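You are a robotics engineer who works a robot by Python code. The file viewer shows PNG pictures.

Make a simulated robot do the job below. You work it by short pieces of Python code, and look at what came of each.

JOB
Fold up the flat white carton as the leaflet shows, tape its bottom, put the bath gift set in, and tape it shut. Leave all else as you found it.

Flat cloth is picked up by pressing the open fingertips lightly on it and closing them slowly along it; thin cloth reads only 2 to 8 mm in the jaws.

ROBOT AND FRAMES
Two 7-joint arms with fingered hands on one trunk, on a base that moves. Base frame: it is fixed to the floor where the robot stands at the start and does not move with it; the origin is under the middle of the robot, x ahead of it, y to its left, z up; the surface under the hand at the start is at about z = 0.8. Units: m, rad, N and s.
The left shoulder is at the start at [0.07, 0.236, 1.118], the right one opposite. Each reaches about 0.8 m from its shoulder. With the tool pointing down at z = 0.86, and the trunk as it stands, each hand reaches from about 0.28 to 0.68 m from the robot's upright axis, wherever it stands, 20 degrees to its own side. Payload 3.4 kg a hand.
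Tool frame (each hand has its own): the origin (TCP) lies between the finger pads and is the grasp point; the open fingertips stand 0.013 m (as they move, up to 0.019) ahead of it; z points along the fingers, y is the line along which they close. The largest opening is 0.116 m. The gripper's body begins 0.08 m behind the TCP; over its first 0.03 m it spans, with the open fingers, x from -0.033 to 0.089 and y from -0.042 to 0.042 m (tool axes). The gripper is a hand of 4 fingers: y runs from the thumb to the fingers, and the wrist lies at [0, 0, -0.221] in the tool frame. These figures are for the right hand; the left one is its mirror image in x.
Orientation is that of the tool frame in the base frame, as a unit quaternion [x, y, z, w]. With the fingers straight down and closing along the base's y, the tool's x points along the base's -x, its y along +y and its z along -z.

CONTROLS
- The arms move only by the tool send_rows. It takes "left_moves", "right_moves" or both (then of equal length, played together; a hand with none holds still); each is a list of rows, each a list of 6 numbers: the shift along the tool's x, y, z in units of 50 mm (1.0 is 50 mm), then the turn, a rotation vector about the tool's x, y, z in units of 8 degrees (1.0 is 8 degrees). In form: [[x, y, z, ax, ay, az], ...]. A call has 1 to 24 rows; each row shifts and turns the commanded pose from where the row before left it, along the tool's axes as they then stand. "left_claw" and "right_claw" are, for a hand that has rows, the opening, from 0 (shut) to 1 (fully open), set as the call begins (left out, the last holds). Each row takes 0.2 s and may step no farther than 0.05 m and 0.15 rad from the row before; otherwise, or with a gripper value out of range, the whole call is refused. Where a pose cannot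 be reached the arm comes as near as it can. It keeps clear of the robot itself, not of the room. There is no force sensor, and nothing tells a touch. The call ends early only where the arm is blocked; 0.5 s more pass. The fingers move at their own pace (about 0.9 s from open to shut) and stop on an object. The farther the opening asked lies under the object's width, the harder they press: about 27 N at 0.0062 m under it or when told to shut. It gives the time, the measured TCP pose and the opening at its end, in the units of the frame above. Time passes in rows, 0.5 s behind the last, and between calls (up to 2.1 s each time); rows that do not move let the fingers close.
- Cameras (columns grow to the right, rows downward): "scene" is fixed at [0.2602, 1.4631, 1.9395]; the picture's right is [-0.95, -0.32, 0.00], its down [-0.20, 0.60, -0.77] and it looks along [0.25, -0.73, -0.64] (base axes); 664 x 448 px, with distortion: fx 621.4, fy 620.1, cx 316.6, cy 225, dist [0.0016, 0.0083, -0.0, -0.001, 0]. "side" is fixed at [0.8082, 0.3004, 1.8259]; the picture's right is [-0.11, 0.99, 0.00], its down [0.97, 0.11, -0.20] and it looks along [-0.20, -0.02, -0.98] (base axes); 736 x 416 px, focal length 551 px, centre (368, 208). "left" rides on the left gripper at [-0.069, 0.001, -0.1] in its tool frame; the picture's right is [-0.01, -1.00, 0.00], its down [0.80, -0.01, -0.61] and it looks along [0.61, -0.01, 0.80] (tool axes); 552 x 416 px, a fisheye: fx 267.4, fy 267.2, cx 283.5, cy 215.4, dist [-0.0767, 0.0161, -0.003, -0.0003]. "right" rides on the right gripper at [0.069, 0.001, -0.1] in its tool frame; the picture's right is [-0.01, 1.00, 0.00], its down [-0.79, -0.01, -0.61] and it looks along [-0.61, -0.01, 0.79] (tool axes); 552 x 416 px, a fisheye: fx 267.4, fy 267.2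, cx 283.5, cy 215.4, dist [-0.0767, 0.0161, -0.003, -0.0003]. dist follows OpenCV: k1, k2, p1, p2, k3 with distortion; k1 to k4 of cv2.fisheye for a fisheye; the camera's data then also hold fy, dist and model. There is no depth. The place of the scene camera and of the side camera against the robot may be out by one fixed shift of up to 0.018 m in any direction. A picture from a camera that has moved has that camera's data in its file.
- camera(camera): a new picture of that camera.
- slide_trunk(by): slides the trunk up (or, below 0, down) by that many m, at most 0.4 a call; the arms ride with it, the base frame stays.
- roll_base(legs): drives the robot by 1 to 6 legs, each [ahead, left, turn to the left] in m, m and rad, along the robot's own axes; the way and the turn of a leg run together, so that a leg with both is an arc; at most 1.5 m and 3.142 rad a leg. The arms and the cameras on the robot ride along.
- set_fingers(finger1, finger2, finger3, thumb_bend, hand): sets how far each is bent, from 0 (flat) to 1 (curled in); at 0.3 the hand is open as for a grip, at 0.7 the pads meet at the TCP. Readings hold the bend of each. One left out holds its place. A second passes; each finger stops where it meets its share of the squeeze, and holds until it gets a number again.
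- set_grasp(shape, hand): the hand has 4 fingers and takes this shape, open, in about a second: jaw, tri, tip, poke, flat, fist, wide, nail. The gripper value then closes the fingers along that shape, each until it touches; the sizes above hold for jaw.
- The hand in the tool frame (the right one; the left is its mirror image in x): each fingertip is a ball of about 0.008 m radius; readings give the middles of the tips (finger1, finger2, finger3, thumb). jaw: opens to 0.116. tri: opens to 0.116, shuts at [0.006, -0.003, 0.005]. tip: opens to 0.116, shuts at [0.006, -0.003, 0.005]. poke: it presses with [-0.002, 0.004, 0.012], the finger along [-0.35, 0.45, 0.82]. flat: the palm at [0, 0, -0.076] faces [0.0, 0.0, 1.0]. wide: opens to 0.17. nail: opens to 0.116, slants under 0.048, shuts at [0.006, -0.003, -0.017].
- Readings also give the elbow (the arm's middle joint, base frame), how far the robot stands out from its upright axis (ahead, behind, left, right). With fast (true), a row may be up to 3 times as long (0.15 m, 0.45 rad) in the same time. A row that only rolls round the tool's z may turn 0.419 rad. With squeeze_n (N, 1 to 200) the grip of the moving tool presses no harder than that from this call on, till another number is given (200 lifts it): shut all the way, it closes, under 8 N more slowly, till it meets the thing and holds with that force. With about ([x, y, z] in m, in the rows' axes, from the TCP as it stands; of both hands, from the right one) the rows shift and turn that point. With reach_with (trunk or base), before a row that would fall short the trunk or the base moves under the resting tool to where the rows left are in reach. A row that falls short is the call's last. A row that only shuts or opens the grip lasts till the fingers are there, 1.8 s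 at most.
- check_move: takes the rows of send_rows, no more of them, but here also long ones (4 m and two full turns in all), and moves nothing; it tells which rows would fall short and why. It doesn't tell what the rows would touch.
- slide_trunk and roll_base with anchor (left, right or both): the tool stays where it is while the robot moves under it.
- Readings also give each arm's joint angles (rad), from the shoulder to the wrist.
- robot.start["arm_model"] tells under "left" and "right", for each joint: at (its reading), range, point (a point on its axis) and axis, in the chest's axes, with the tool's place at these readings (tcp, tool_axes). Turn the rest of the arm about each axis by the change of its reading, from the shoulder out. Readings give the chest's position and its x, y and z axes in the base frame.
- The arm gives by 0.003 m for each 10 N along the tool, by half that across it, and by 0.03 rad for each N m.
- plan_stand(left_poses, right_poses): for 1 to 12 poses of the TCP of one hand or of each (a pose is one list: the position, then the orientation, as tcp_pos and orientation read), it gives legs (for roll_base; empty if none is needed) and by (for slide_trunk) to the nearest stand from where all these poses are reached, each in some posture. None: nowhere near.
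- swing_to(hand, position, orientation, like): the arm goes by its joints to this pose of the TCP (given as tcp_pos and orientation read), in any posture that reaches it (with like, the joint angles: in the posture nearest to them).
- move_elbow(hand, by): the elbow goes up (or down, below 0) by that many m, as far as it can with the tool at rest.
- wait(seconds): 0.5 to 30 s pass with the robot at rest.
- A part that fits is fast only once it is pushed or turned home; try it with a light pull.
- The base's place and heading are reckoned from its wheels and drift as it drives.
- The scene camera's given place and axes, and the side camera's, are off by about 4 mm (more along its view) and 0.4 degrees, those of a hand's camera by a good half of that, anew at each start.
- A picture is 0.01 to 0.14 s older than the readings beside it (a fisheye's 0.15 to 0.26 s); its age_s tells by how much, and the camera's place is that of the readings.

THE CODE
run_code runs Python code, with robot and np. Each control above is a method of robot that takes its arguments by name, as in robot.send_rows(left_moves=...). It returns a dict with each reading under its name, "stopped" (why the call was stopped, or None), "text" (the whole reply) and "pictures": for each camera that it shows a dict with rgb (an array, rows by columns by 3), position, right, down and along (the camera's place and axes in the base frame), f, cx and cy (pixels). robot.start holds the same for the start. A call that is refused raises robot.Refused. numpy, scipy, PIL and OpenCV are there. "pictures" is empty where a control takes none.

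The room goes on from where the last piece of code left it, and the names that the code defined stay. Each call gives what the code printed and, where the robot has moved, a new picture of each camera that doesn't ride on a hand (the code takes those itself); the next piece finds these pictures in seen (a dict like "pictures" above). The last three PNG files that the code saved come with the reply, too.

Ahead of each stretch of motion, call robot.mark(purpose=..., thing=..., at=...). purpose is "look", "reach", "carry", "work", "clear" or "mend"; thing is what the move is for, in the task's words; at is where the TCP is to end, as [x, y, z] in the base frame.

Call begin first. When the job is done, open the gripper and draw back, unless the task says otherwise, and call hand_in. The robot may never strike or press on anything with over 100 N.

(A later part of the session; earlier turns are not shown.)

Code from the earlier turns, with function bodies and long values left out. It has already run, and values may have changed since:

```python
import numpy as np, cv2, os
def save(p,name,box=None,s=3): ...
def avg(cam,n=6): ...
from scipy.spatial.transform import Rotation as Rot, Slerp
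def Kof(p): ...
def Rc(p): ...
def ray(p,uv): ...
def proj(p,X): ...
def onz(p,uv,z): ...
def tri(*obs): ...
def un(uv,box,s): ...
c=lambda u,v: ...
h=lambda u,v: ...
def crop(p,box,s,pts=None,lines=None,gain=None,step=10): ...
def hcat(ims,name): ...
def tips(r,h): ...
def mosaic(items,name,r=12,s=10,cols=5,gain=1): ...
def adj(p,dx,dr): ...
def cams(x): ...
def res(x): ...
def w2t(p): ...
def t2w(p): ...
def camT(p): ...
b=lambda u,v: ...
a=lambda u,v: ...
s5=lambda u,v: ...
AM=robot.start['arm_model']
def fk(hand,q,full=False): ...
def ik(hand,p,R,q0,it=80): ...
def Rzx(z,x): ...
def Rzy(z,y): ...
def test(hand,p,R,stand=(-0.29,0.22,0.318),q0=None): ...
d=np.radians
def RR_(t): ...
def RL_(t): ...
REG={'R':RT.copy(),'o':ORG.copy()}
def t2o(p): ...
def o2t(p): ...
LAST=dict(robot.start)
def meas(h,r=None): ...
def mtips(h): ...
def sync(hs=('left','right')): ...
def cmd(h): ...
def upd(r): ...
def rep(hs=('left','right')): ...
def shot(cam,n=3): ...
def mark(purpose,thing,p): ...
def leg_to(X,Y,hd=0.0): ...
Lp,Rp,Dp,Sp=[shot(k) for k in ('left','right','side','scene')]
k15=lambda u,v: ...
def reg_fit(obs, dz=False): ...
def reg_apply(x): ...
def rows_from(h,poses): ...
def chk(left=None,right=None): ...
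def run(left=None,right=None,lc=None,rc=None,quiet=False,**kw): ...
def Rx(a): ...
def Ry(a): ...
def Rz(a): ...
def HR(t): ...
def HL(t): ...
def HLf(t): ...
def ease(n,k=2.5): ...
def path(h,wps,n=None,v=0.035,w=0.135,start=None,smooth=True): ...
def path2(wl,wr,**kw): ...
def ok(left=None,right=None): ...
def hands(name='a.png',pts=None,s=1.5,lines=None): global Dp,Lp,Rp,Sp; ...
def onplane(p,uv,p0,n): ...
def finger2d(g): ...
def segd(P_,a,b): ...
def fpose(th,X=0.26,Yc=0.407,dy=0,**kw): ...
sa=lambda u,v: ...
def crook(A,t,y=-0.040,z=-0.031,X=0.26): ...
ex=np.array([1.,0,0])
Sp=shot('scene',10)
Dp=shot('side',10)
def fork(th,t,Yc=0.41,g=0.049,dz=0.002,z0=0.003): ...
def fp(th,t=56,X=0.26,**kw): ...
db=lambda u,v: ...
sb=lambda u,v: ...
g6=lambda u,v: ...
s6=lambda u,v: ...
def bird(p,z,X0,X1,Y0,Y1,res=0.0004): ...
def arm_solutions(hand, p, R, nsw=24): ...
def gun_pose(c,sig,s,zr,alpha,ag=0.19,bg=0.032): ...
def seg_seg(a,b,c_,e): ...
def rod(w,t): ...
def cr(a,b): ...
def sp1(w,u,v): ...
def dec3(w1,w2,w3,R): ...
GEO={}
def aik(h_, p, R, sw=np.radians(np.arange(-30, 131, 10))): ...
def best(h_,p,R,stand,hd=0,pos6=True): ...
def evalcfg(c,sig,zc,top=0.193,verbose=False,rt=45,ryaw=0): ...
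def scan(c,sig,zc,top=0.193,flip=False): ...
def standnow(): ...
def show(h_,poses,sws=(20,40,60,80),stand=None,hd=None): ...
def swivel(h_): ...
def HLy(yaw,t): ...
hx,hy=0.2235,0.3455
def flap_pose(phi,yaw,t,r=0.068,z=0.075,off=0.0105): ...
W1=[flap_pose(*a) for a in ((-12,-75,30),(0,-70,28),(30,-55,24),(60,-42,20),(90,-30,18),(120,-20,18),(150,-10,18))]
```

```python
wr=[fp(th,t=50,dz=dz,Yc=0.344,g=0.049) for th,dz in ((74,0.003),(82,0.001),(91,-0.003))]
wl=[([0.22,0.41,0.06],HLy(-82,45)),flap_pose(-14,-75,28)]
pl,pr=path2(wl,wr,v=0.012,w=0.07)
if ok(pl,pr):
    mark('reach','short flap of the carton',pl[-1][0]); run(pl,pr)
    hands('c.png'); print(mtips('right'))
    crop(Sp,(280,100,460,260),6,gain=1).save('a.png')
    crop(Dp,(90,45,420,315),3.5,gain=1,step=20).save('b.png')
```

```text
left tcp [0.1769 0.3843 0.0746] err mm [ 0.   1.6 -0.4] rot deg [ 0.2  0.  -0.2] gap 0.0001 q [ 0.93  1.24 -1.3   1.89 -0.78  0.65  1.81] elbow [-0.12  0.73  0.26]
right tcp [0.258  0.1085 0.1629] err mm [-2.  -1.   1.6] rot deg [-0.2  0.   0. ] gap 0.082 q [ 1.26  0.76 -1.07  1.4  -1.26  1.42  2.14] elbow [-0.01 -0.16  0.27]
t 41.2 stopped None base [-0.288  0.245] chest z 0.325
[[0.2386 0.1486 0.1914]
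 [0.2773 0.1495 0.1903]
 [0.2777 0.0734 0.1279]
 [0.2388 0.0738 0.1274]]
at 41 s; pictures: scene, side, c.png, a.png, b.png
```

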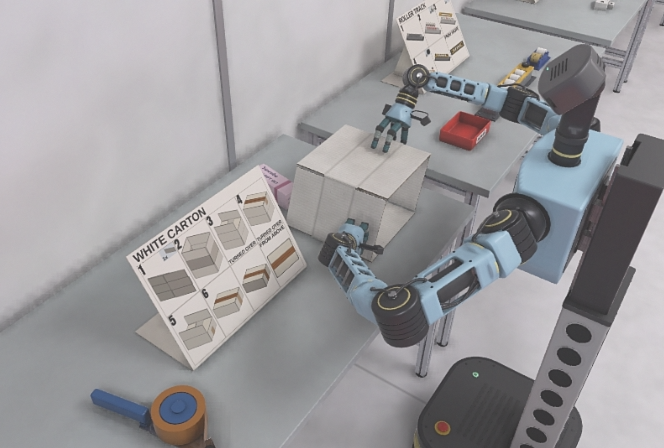

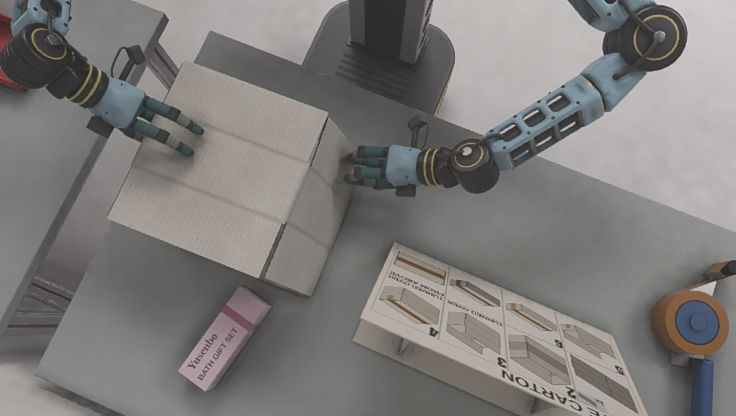

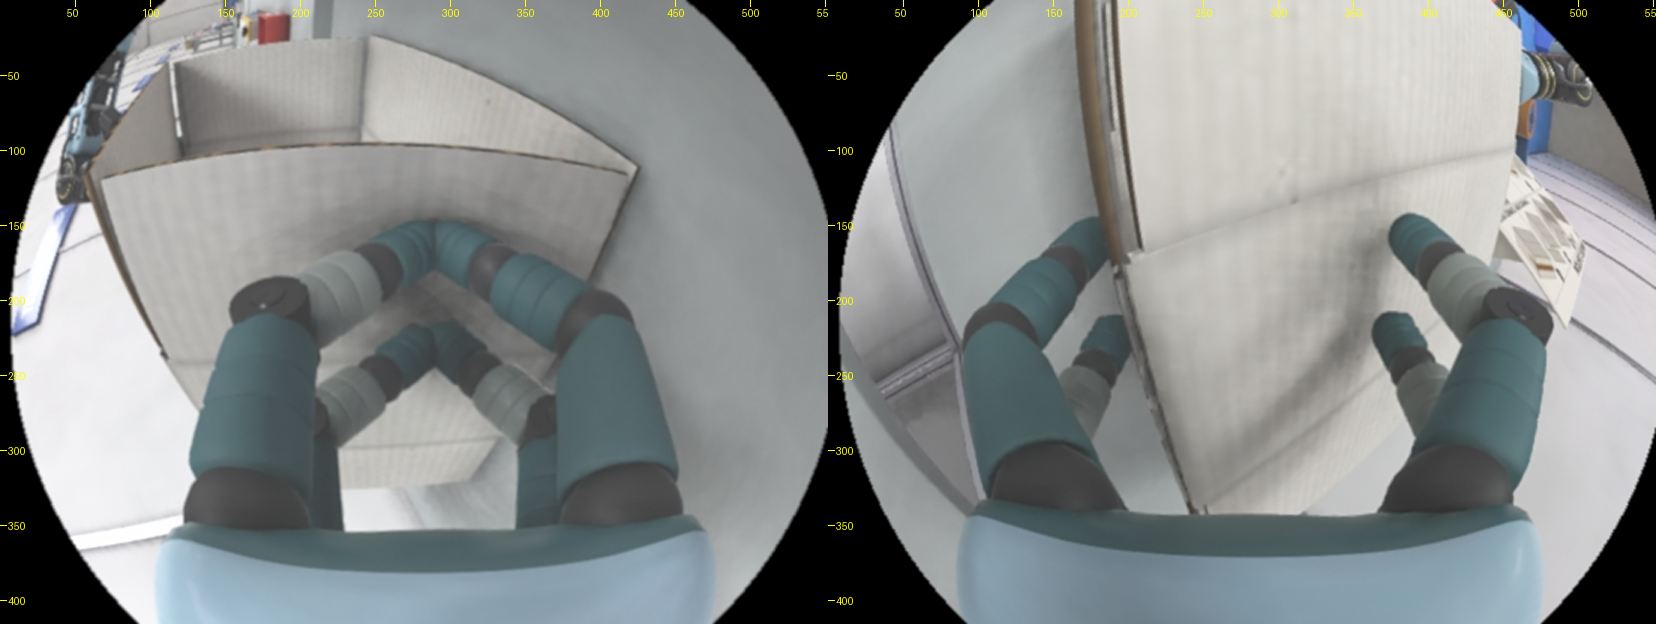

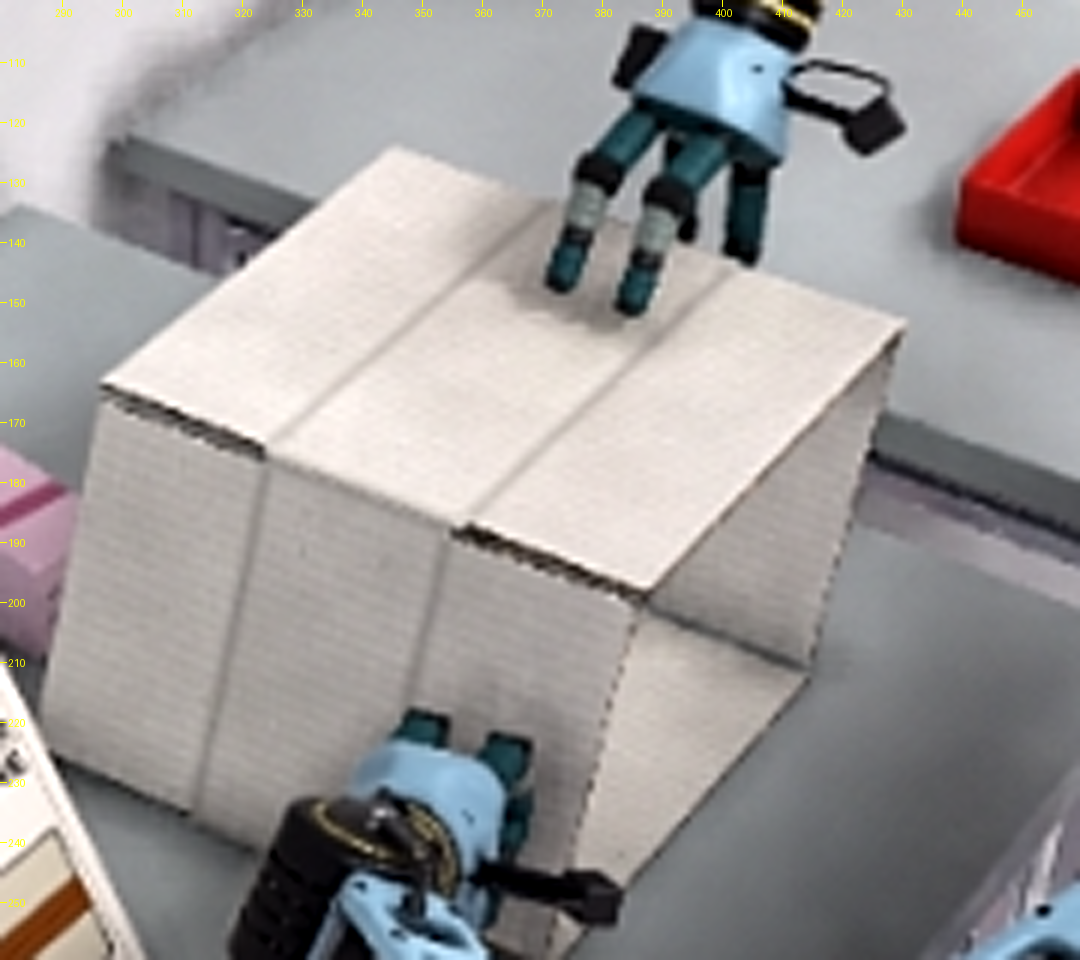

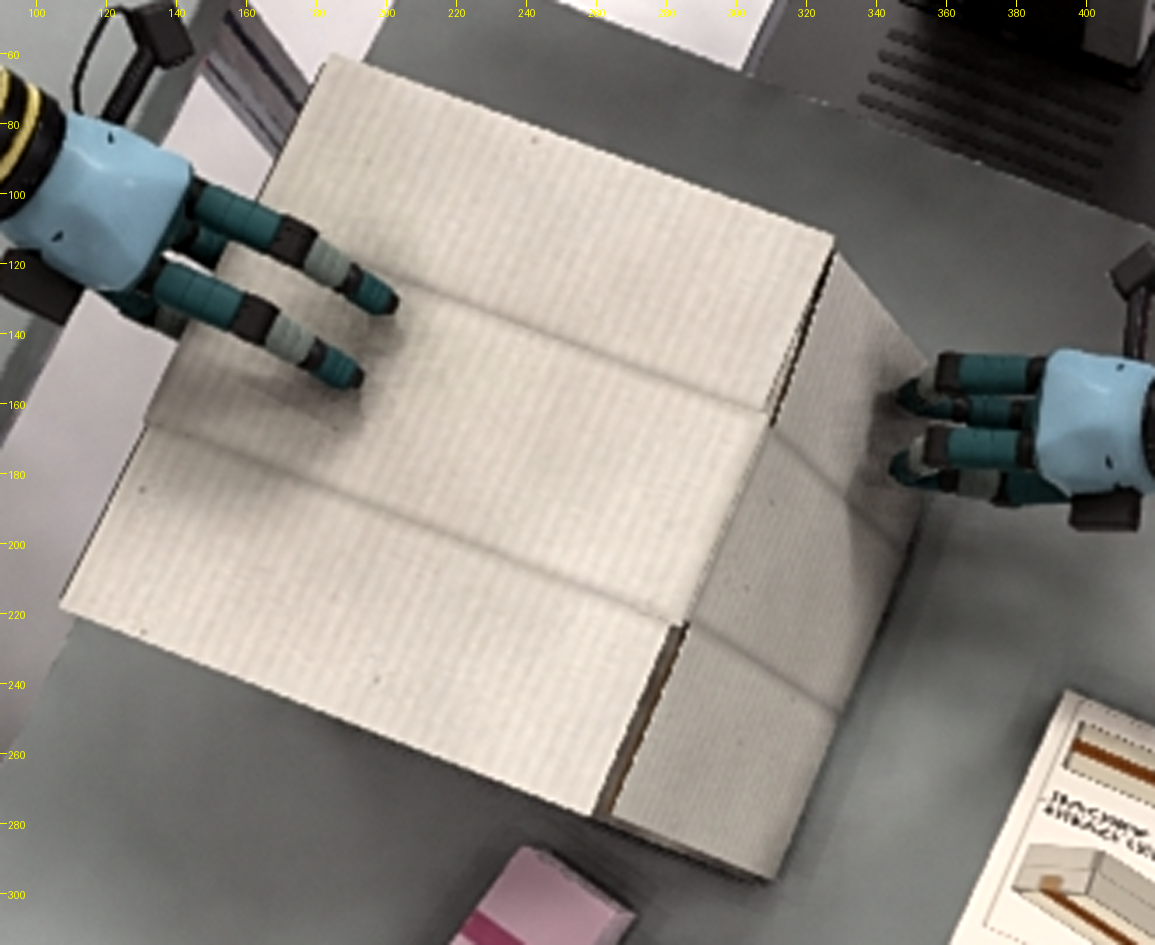

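```python
sb=lambda u,v:un((u,v),(280,100),6)
for n,(s_,d_) in dict(nr=((908,320),(329,53)),fr=((395,145),(60,606)),nl=((648,595),(834,236)),fl=((100,383),(591,816)),nc=((463,523),(768,415)),fc=((268,447),(680,624))).items():
    print(n,tri((Sp,sb(*s_)),(Dp,db(*d_))))
print('C far',tri((Sp,sb(35,748)),(Dp,db(773,880))),'C near',onz(Lp,k15(638,168),0.003),'D near',tri((Sp,sb(808,678)),(Lp,k15(372,36))))
print(onz(Sp,sb(808,678),0.003),onz(Dp,db(838,714),0.003),onz(Dp,db(908,555),0.003))
```

```text
nr (array([0.134 , 0.0683, 0.1747]), array([0.0005, 0.0005]))
fr (array([0.4168, 0.0752, 0.1764]), array([0.0002, 0.0002]))
nl (array([0.1274, 0.3234, 0.173 ]), array([0.0009, 0.0009]))
fl (array([0.4121, 0.3304, 0.1745]), array([0.0006, 0.0006]))
nc (array([0.2176, 0.3295, 0.1762]), array([0.0001, 0.0001]))
fc (array([0.3197, 0.3313, 0.1763]), array([0.0005, 0.0005]))
C far (array([0.407 , 0.3951, 0.0034]), array([0., 0.])) C near [0.1283 0.3871 0.003 ] D near (array([ 0.1358,  0.1276, -0.0019]), array([0.0011, 0.0011]))
[0.132  0.1342 0.003 ] [0.3146 0.3923 0.003 ] [0.2215 0.3934 0.003 ]
at 41 s; pictures: none, as the robot has not moved
```

```python
WW=0.18
pl=path('left',[([0.2,0.405,0.06],HLy(-83,30)),([0.24,0.4065,0.045],HLy(-91,30))],v=0.016,w=0.08)
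wr=[fp(th,t=50,dz=dz,Yc=0.392,g=0.049) for th,dz in ((76,0.002),(83,0.001),(90,0.0),(90.5,-0.004))]
print([x[0] for x in wr])
pr=[cmd('right')]*(len(pl)-1)+path('right',wr,v=0.009)
pl=pl+[pl[-1]]*(len(pr)-len(pl))
if ok(pl,pr):
    mark('work','square the carton',pr[-1][0]); run(pl,pr)
    hands('c.png'); print(mtips('right'))
    crop(Sp,(260,100,440,260),6,gain=1).save('a.png')
    crop(Dp,(90,45,420,315),3.5,gain=1,step=20).save('b.png')
```

```text
[array([0.26  , 0.1241, 0.163 ]), array([0.26  , 0.1397, 0.166 ]), array([0.26  , 0.1554, 0.1663]), array([0.26  , 0.1566, 0.1623])]
left tcp [0.2387 0.4086 0.0446] err mm [-1.3  2.1 -0.4] rot deg [ 0.2 -0.3  0.1] gap 0.0001 q [ 1.03  0.88 -1.27  1.24 -0.76  1.18  1.52] elbow [-0.05  0.67  0.23]
right tcp [0.2587 0.1567 0.1646] err mm [-1.3  0.1  2.3] rot deg [ 0.1 -0.   0. ] gap 0.0839 q [ 1.28  0.67 -1.1   1.41 -1.3   1.37  2.23] elbow [ 0.01 -0.14  0.27]
t 45.0 stopped None base [-0.288  0.245] chest z 0.325
[[0.2392 0.1976 0.1941]
 [0.2773 0.1988 0.1936]
 [0.2784 0.1217 0.1295]
 [0.2395 0.1222 0.1289]]
at 45 s; pictures: scene, side, c.png, a.png, b.png
```

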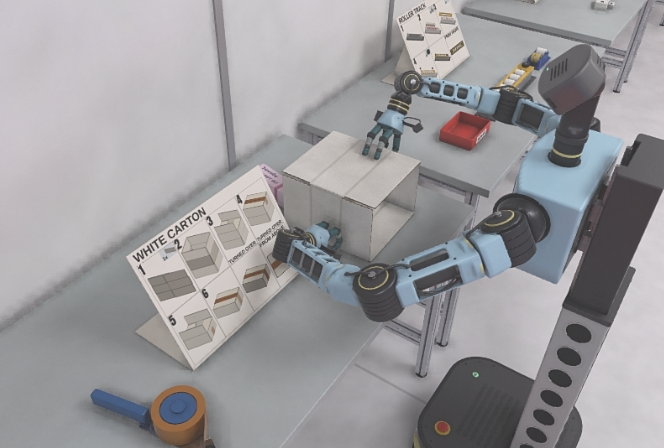

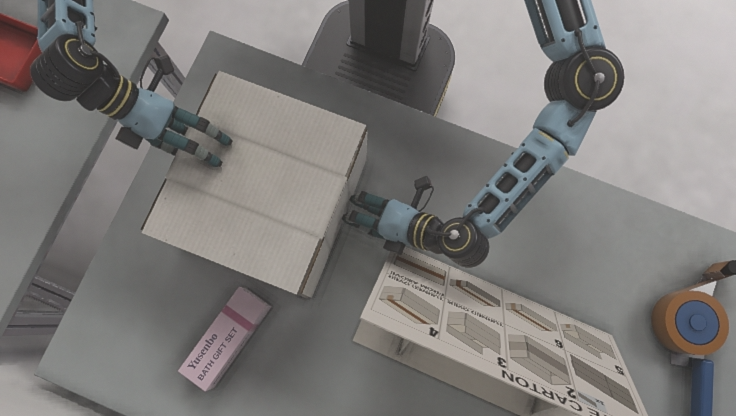

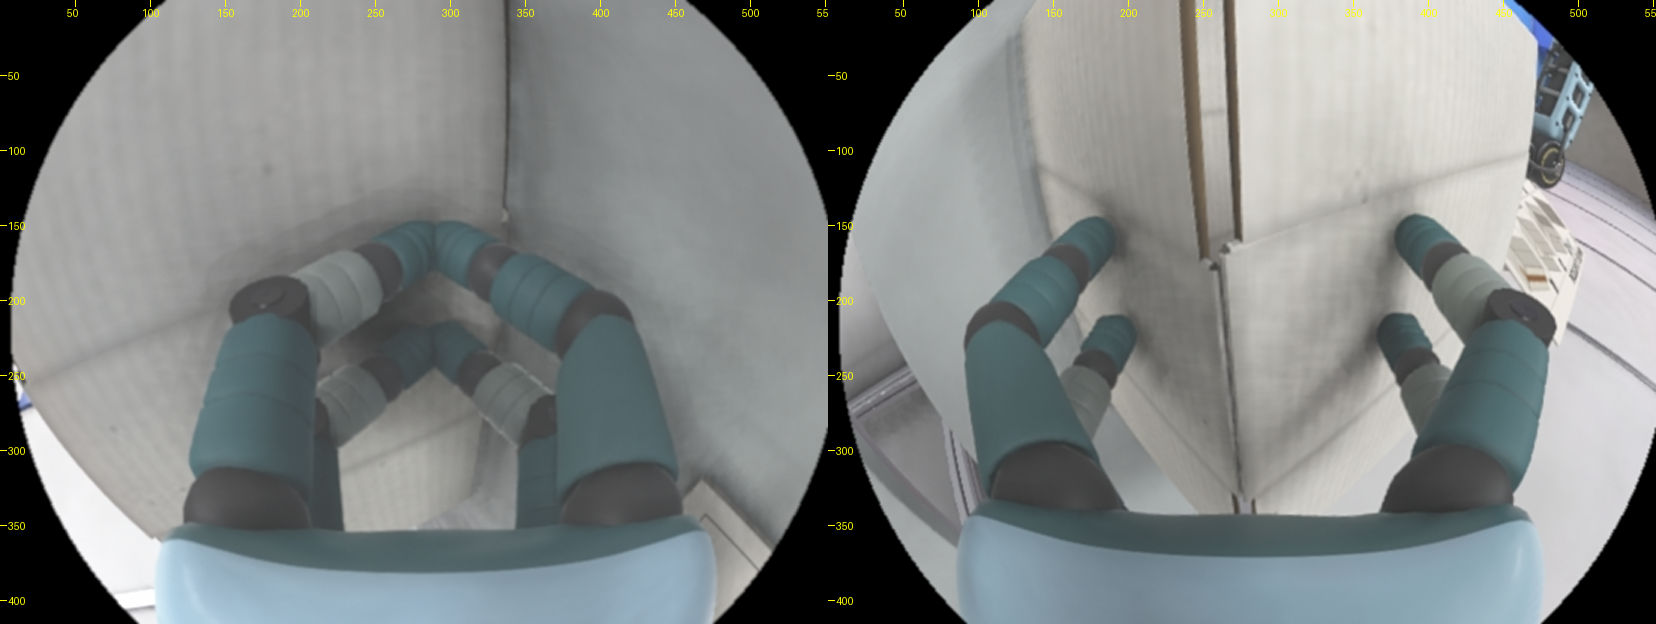

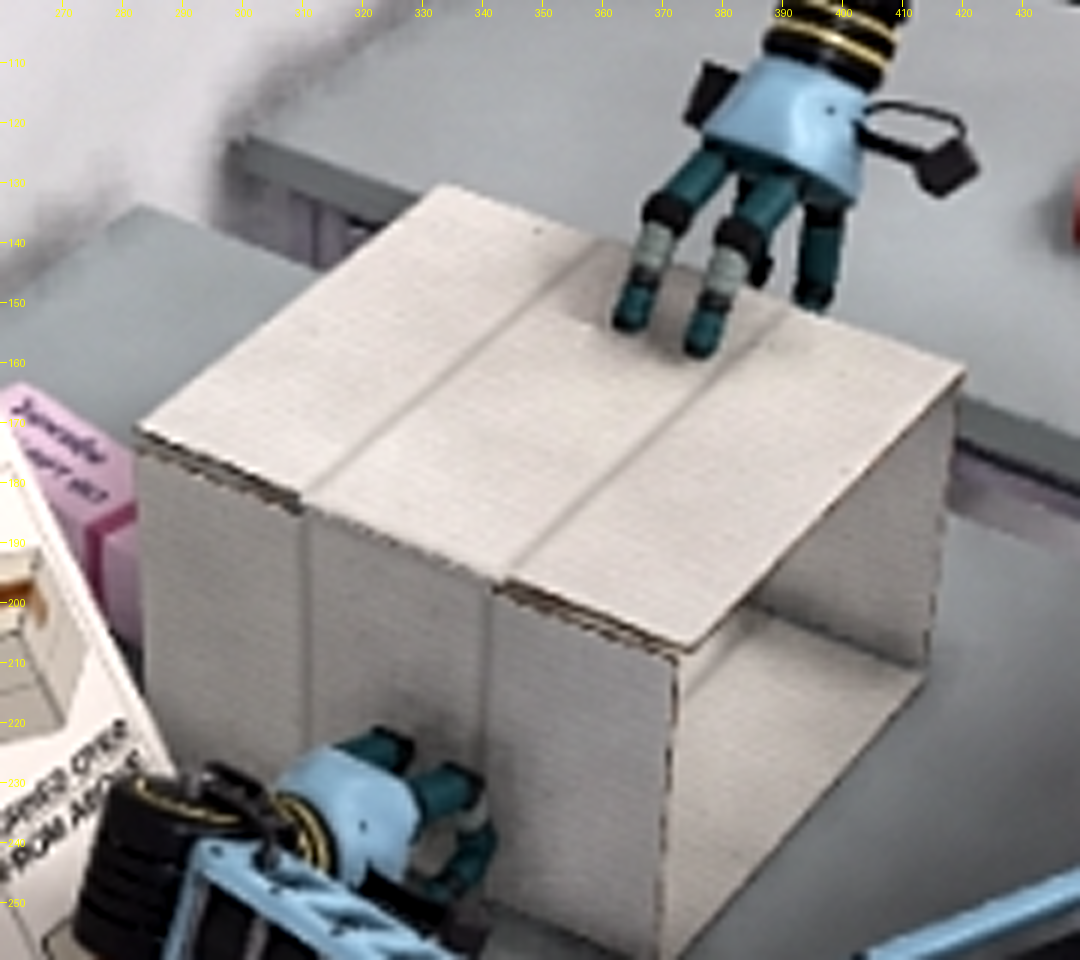

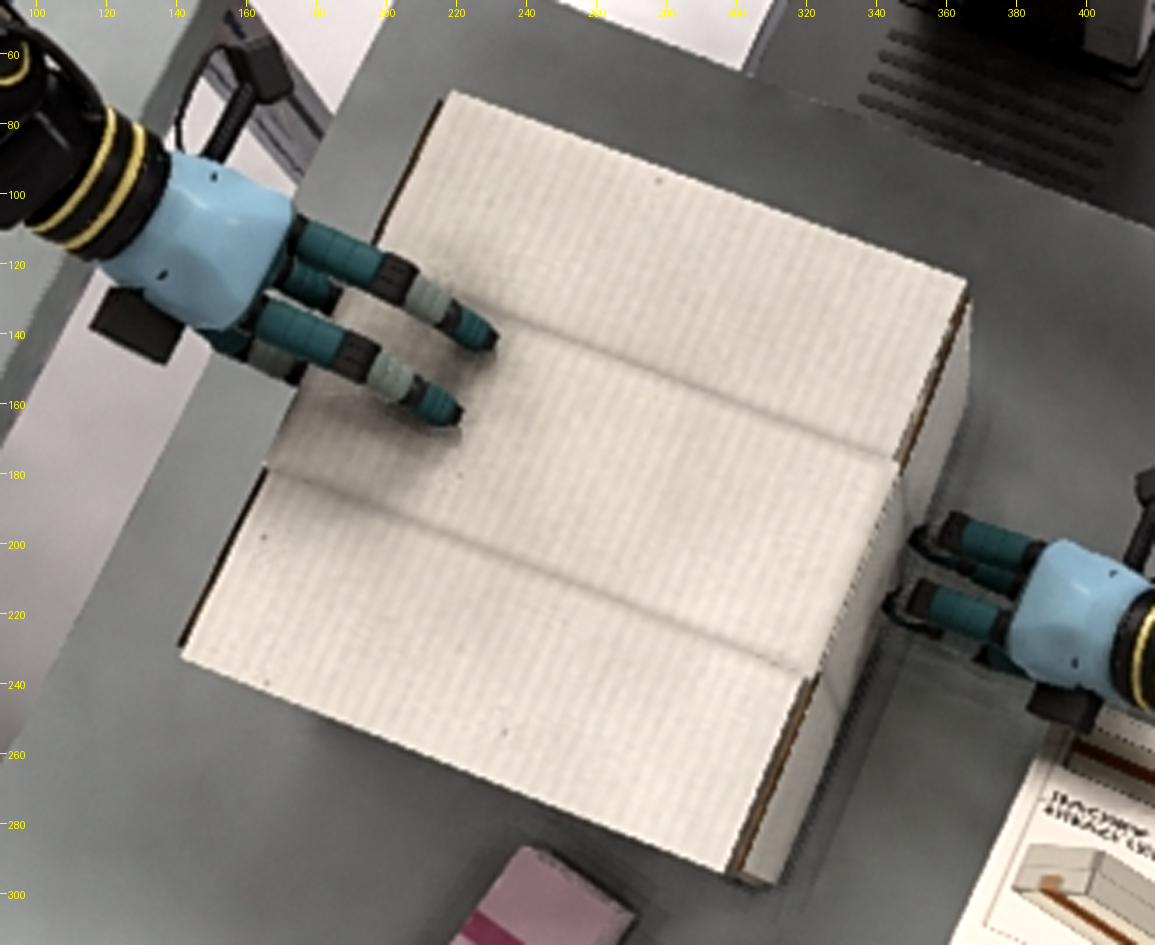

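```python
sb=lambda u,v:un((u,v),(260,100),6)
for n,(s_,d_) in dict(nr=((967,370),(453,90)),fr=((441,183),(181,658)),nl=((690,650),(966,280)),fl=((137,427),(724,873)),nc=((505,579),(898,462)),fc=((303,496),(813,679))).items():
    print(n,tri((Sp,sb(*s_)),(Dp,db(*d_))))
print('C far',onz(Dp,db(777,884),0.003),'C hinge',onplane(Lp,k15(505,217),[0.222,0,0],ex),'D near',onz(Sp,sb(926,678),0.003))
hx,hy=0.2225,0.3945
W1=[(np.array([0.205,0.425,0.06]),HLy(-82,28))]+[flap_pose(*a) for a in ((-6,-72,26),(15,-62,24),(35,-52,22),(60,-42,20),(90,-30,18),(120,-20,17),(150,-10,16))]
pl=path('left',W1,v=0.014,w=0.06); print(len(pl),ok(pl))
show('left',W1,(60,80,100)); print(swivel('left'))
```

```text
nr (array([0.1322, 0.1346, 0.1836]), array([0.001, 0.001]))
fr (array([0.4176, 0.1399, 0.1858]), array([0.0009, 0.0009]))
nl (array([0.1278, 0.3894, 0.1849]), array([0.0007, 0.0007]))
fl (array([0.4118, 0.3945, 0.1859]), array([0.0003, 0.0003]))
nc (array([0.2173, 0.3932, 0.1848]), array([0.0001, 0.0001]))
fc (array([0.3207, 0.3963, 0.1868]), array([0.0009, 0.0009]))
C far [0.4081 0.3978 0.003 ] C hinge [0.222  0.3965 0.0052] D near [0.1328 0.1348 0.003 ]
28 True
[0.205 0.425 0.06 ] 60:(1.6|2.0 -1.2 -1.3) 60:(1.6|-1.2 1.2 1.8) 80:(1.6|2.3 -1.0 -1.5) 80:(1.6|-0.8 1.0 1.7) 100:(1.6|2.7 -0.9 -1.7) 100:(1.6|-0.5 0.9 1.5)
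[0.172 0.423 0.075] 60:(1.9|1.9 -1.0 -1.1) 60:(1.9|-1.2 1.0 2.0) 80:(1.9|2.2 -0.8 -1.3) 80:(1.9|-0.9 0.8 1.8) 100:(1.9|2.7 -0.6 -1.6) 100:(1.9|-0.5 0.6 1.5)
[0.168 0.401 0.075] 60:(2.0|1.7 -0.8 -1.0) 60:(2.0|-1.4 0.8 2.2) 80:(2.0|2.0 -0.5 -1.1) 80:(2.0|-1.1 0.5 2.0) 100:(2.0|2.7 -0.3 -1.6) 100:(2.0|-0.4 0.3 1.5)
[0.172 0.38  0.075] 60:(2.2|1.4 -0.6 -0.6) 60:(2.2|-1.7 0.6 2.5) 80:(2.2|1.6 -0.3 -0.6) 80:(2.2|-1.6 0.3 2.6) 100:(2.2|-2.1 -0.0 -3.0) 100:(2.2|1.0 0.0 0.1)
[0.163 0.33  0.075] 60:(2.3|0.4 -0.4 0.4) 60:(2.3|-2.7 0.4 -2.7) 80:(2.3|-0.2 -0.4 1.2) 100:(2.3|-0.6 -0.5 1.8) 100:(2.3|2.6 0.5 -1.3)
[0.198 0.313 0.075] 60:(2.2|-0.2 -0.7 1.1) 80:(2.2|-0.4 -0.7 1.5) 80:(2.2|2.8 0.7 -1.6) 100:(2.2|-0.5 -0.9 1.9) 100:(2.2|2.7 0.9 -1.3)
[0.236 0.314 0.075] 60:(2.1|-0.3 -0.9 1.3) 60:(2.1|2.8 0.9 -1.9) 80:(2.1|-0.4 -1.0 1.6) 80:(2.1|2.8 1.0 -1.5) 100:(2.1|-0.3 -1.1 1.9) 100:(2.1|2.8 1.1 -1.2)
[0.268 0.334 0.075] 60:(2.0|-0.4 -1.0 1.4) 60:(2.0|2.7 1.0 -1.8) 80:(2.0|-0.3 -1.1 1.7) 80:(2.0|2.8 1.1 -1.5) 100:(2.0|-0.3 -1.2 2.0)
85.1031413641137
at 45 s; pictures: scene, side
```

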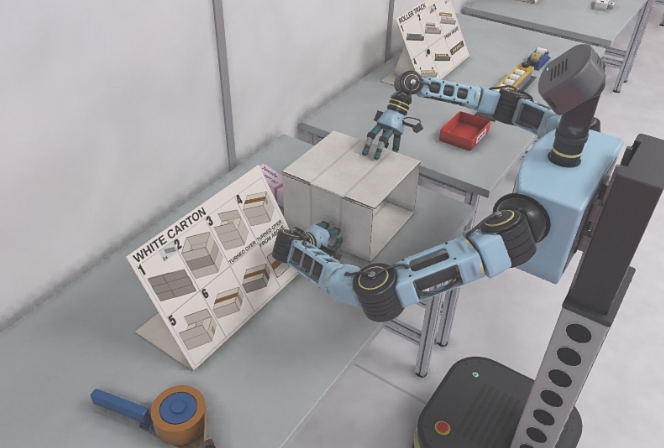

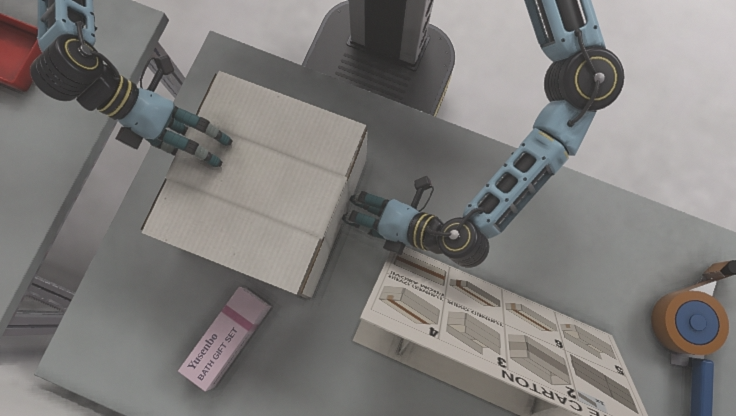

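```python
def flap_pose(phi,yaw,t,r=0.06,z=0.075,off=0.0105):
    e=np.array([-np.cos(d(phi)),-np.sin(d(phi)),0]); n=np.array([-np.sin(d(phi)),np.cos(d(phi)),0]); R=HLy(yaw,t)
    tipsl=np.array([[sx*0.019,sy*0.005,0.004] for sx in (-1,1) for sy in (-1,1)])@R.T
    c_=np.array([hx,hy,0])+(r-tipsl[3]@e)*e+(off-(tipsl@n).min())*n; c_[2]=z; return c_,R
W1=[(np.array([0.205,0.422,0.06]),HLy(-82,28))]+[flap_pose(*a) for a in ((-6,-72,26,0.038),(15,-63,24,0.04),(35,-53,22,0.045),(60,-42,20,0.052),(90,-30,18,0.06))]
pl=path('left',W1,v=0.014,w=0.06)
p,R=cmd('right'); pr=path('right',[(p+[0,0.001,-0.0025],R)],n=2); pl=[cmd('left')]*1+pl
if ok(pl,pr):
    mark('work','fold in the short flap',pl[-1][0]); run(pl,pr)
    hands('c.png'); print(mtips('left'))
    crop(Sp,(260,100,440,260),6,gain=1).save('a.png')
```

```text
left tcp [0.1946 0.321  0.0729] err mm [-3.3  0.3 -2.1] rot deg [0.  0.1 0.1] gap 0.0001 q [ 1.41  0.98 -2.09  2.26 -0.46 -0.85  1.86] elbow [-0.05  0.69  0.28]
right tcp [0.2576 0.1582 0.1651] err mm [-2.4  0.6  5.3] rot deg [ 0.5 -0.2 -0.2] gap 0.0821 q [ 1.28  0.67 -1.1   1.41 -1.3   1.37  2.23] elbow [ 0.   -0.15  0.27]
t 49.9 stopped None base [-0.288  0.245] chest z 0.323
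[[0.1899 0.3018 0.0752]
 [0.2068 0.3361 0.0759]
 [0.2066 0.3361 0.0657]
 [0.1869 0.3032 0.0661]]
at 50 s; pictures: scene, side, c.png, a.png
```

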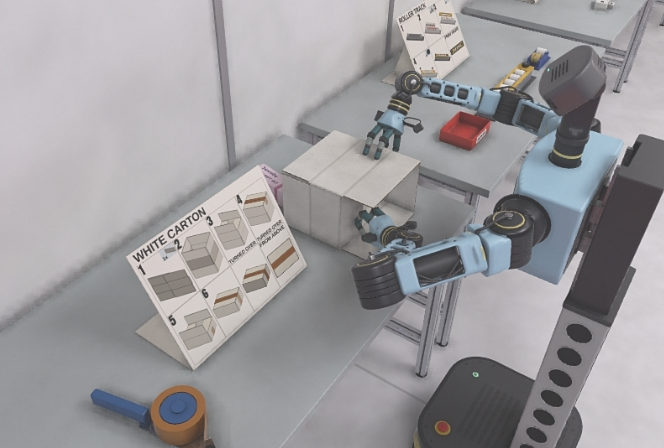

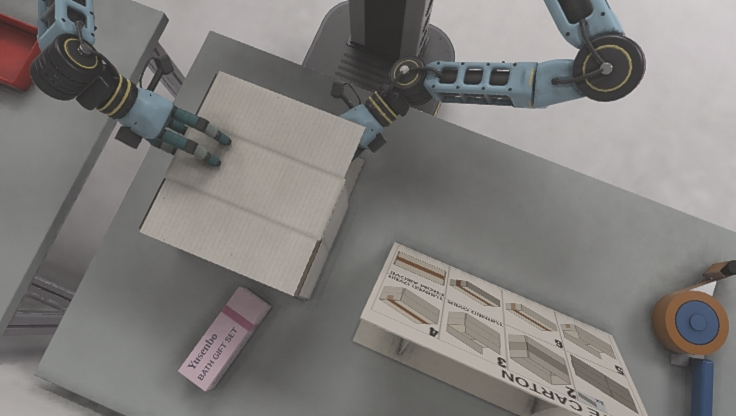

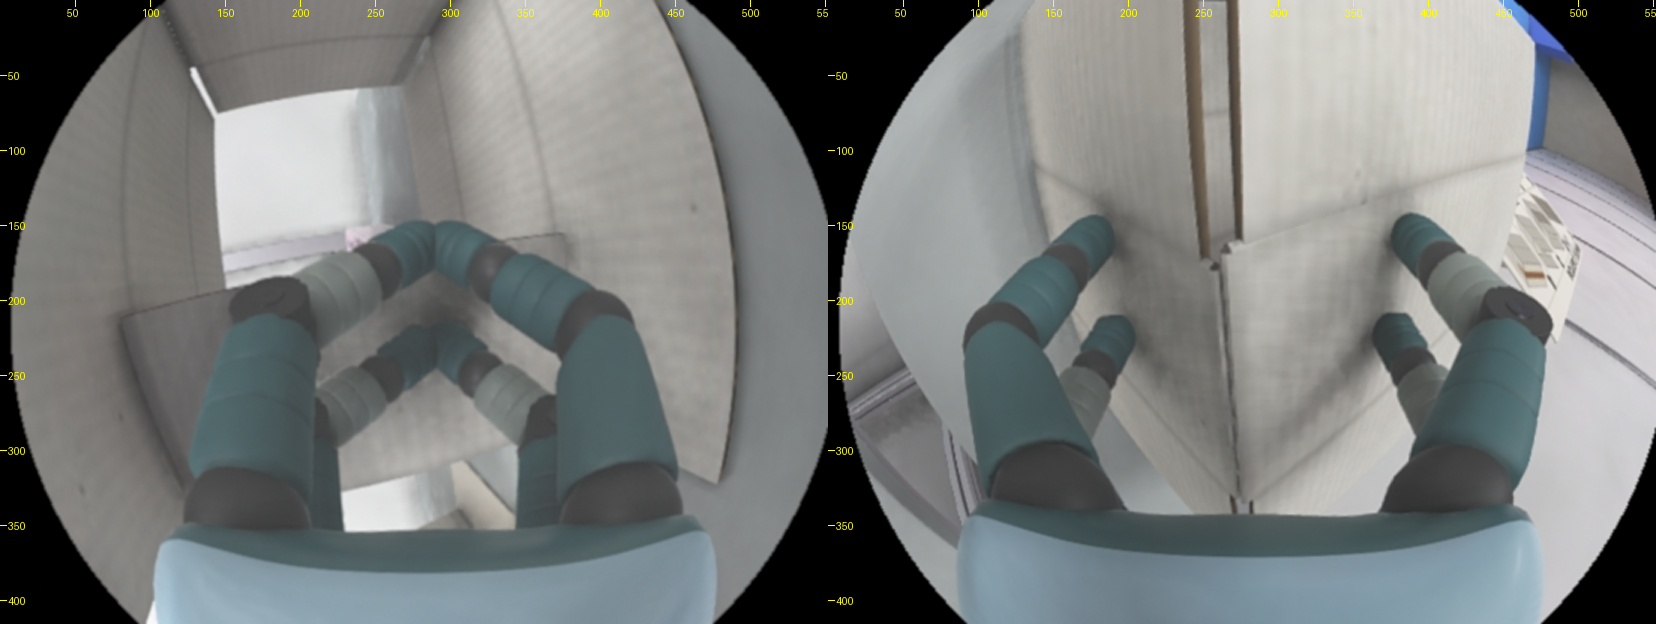

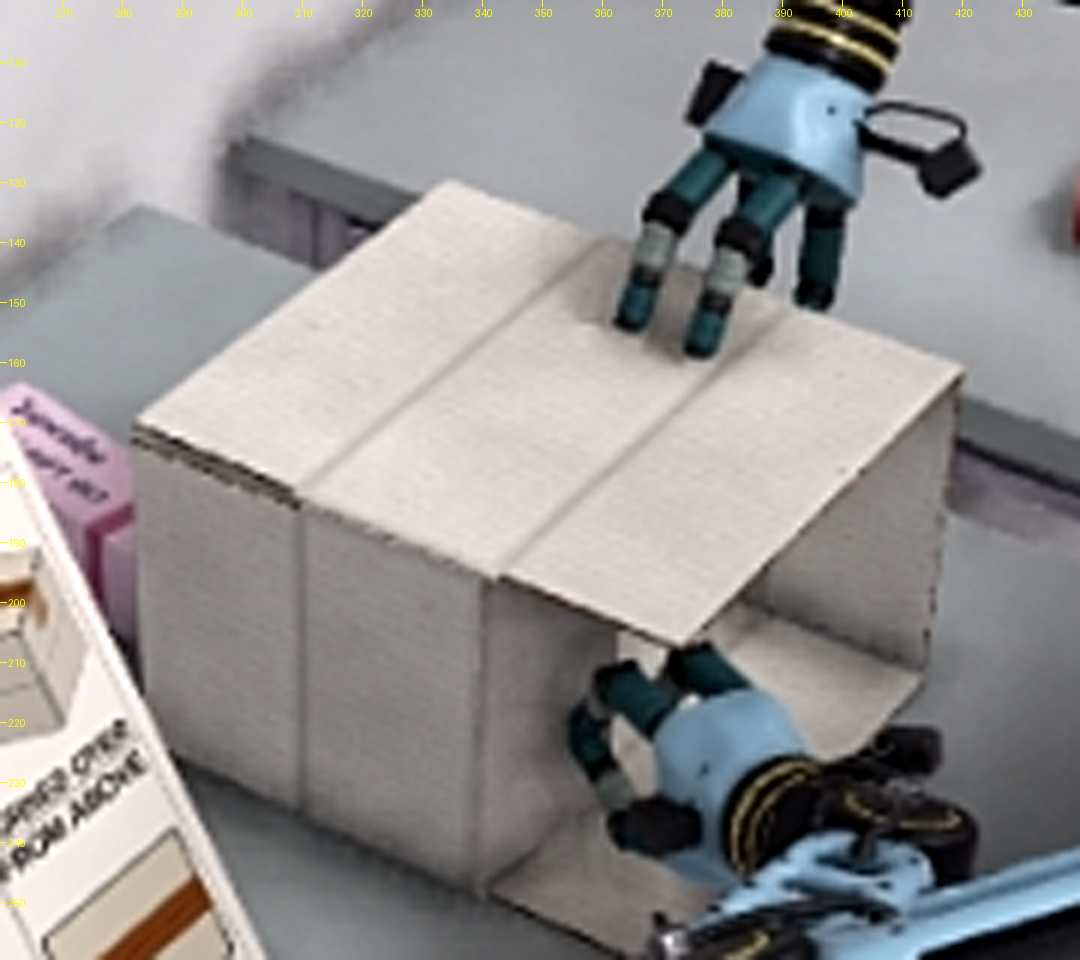

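```python
pl=path('left',[flap_pose(100,-27,18,0.062)],n=4)
mark('work','fold in the short flap',pl[-1][0]); run(pl); rep(['right'])
hands('c.png'); print(mtips('left'))
crop(Sp,(260,100,440,260),6,gain=1).save('a.png')
```

```text
left tcp [0.207  0.3174 0.074 ] err mm [-2.6  0.3 -1. ] rot deg [-0.4  0.1  0.4] gap 0.0001 q [ 1.39  0.92 -2.06  2.23 -0.42 -0.92  1.86] elbow [-0.04  0.68  0.28]
t 51.1 stopped None base [-0.288  0.245] chest z 0.323
right tcp [0.2577 0.1581 0.165 ] err mm [-2.3  0.5  5.2] rot deg [ 0.6  0.  -0.3] gap 0.0807 q [ 1.28  0.67 -1.1   1.41 -1.3   1.37  2.24] elbow [ 0.   -0.15  0.27]
t 51.1 stopped None base [-0.288  0.245] chest z 0.323
[[0.2034 0.298  0.0764]
 [0.2183 0.3332 0.0769]
 [0.2181 0.3332 0.0667]
 [0.2003 0.2991 0.0673]]
at 51 s; pictures: scene, side, c.png, a.png
```

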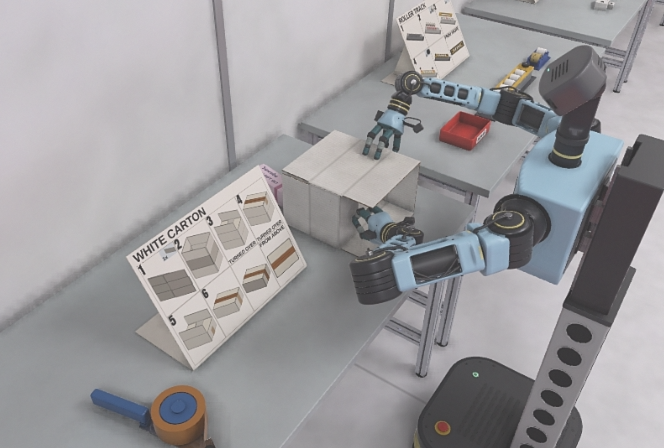

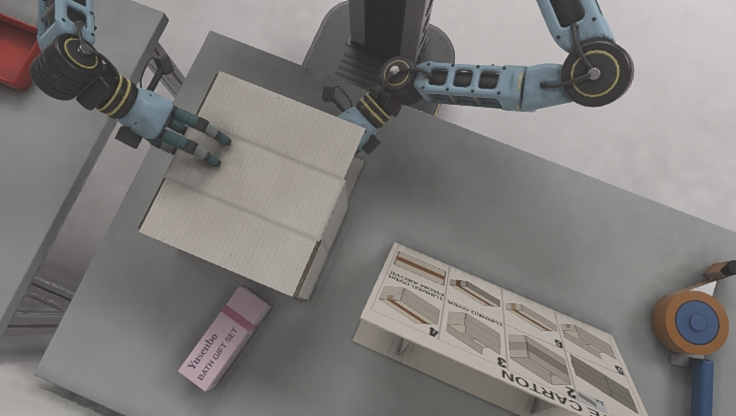

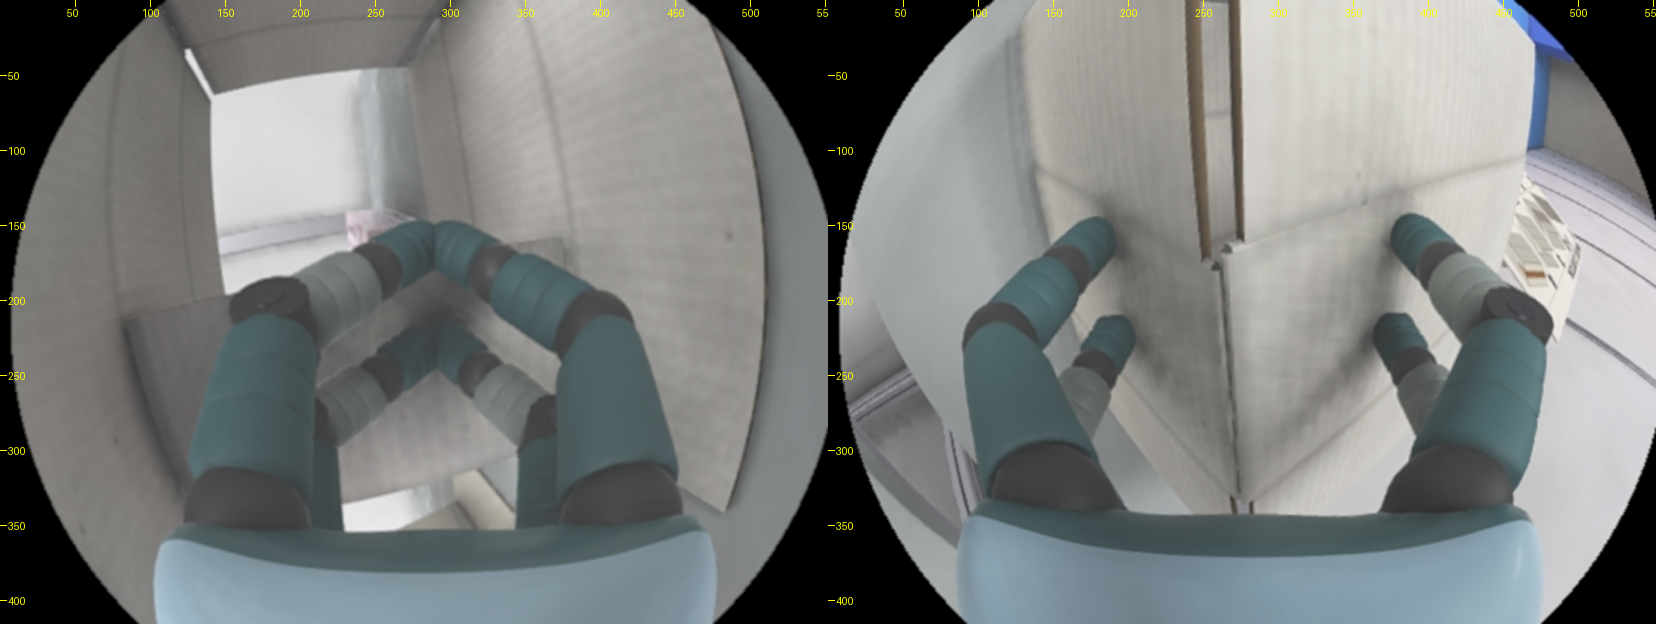

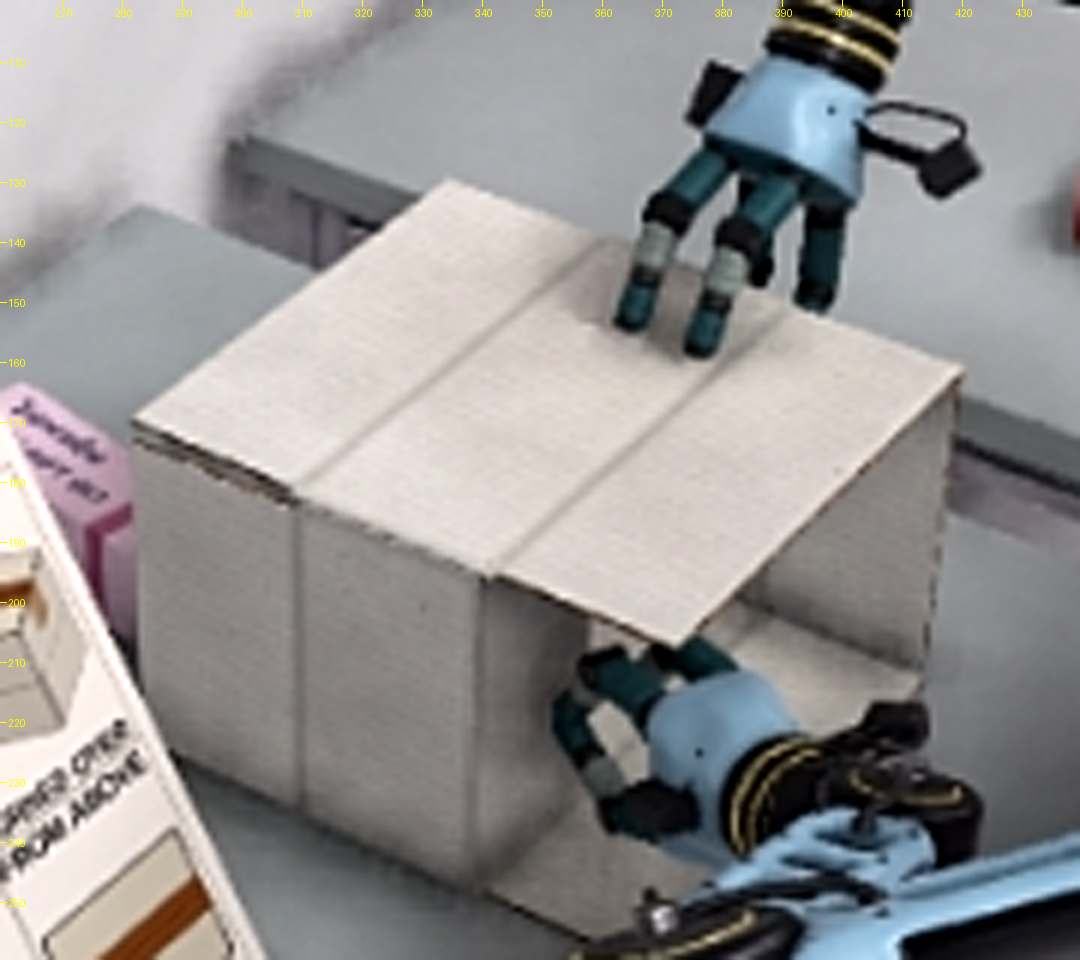

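```python
hx,hy=0.2245,0.3945
pl=path('left',[flap_pose(112,-23,17,0.064),flap_pose(125,-19,16,0.066)],v=0.008)
if ok(pl):
    mark('work','fold in the short flap',pl[-1][0]); run(pl); rep(['right'])
    hands('c.png'); print(mtips('left'))
    crop(Sp,(260,100,440,260),6,gain=1).save('a.png')
```

```text
left tcp [0.241  0.317  0.0747] err mm [-1.6 -1.2 -0.3] rot deg [ 0.3  0.1 -0.2] gap 0.0001 q [ 1.34  0.8  -1.99  2.13 -0.36 -1.06  1.86] elbow [-0.02  0.66  0.26]
t 53.1 stopped None base [-0.288  0.245] chest z 0.323
right tcp [0.2578 0.1582 0.1651] err mm [-2.2  0.6  5.3] rot deg [ 0.6  0.1 -0.5] gap 0.0813 q [ 1.28  0.67 -1.1   1.41 -1.3   1.36  2.24] elbow [ 0.   -0.15  0.27]
t 53.1 stopped None base [-0.288  0.245] chest z 0.323
[[0.2399 0.2973 0.0771]
 [0.2501 0.334  0.0779]
 [0.251  0.3339 0.0691]
 [0.237  0.298  0.0679]]
at 53 s; pictures: scene, side, c.png, a.png
```

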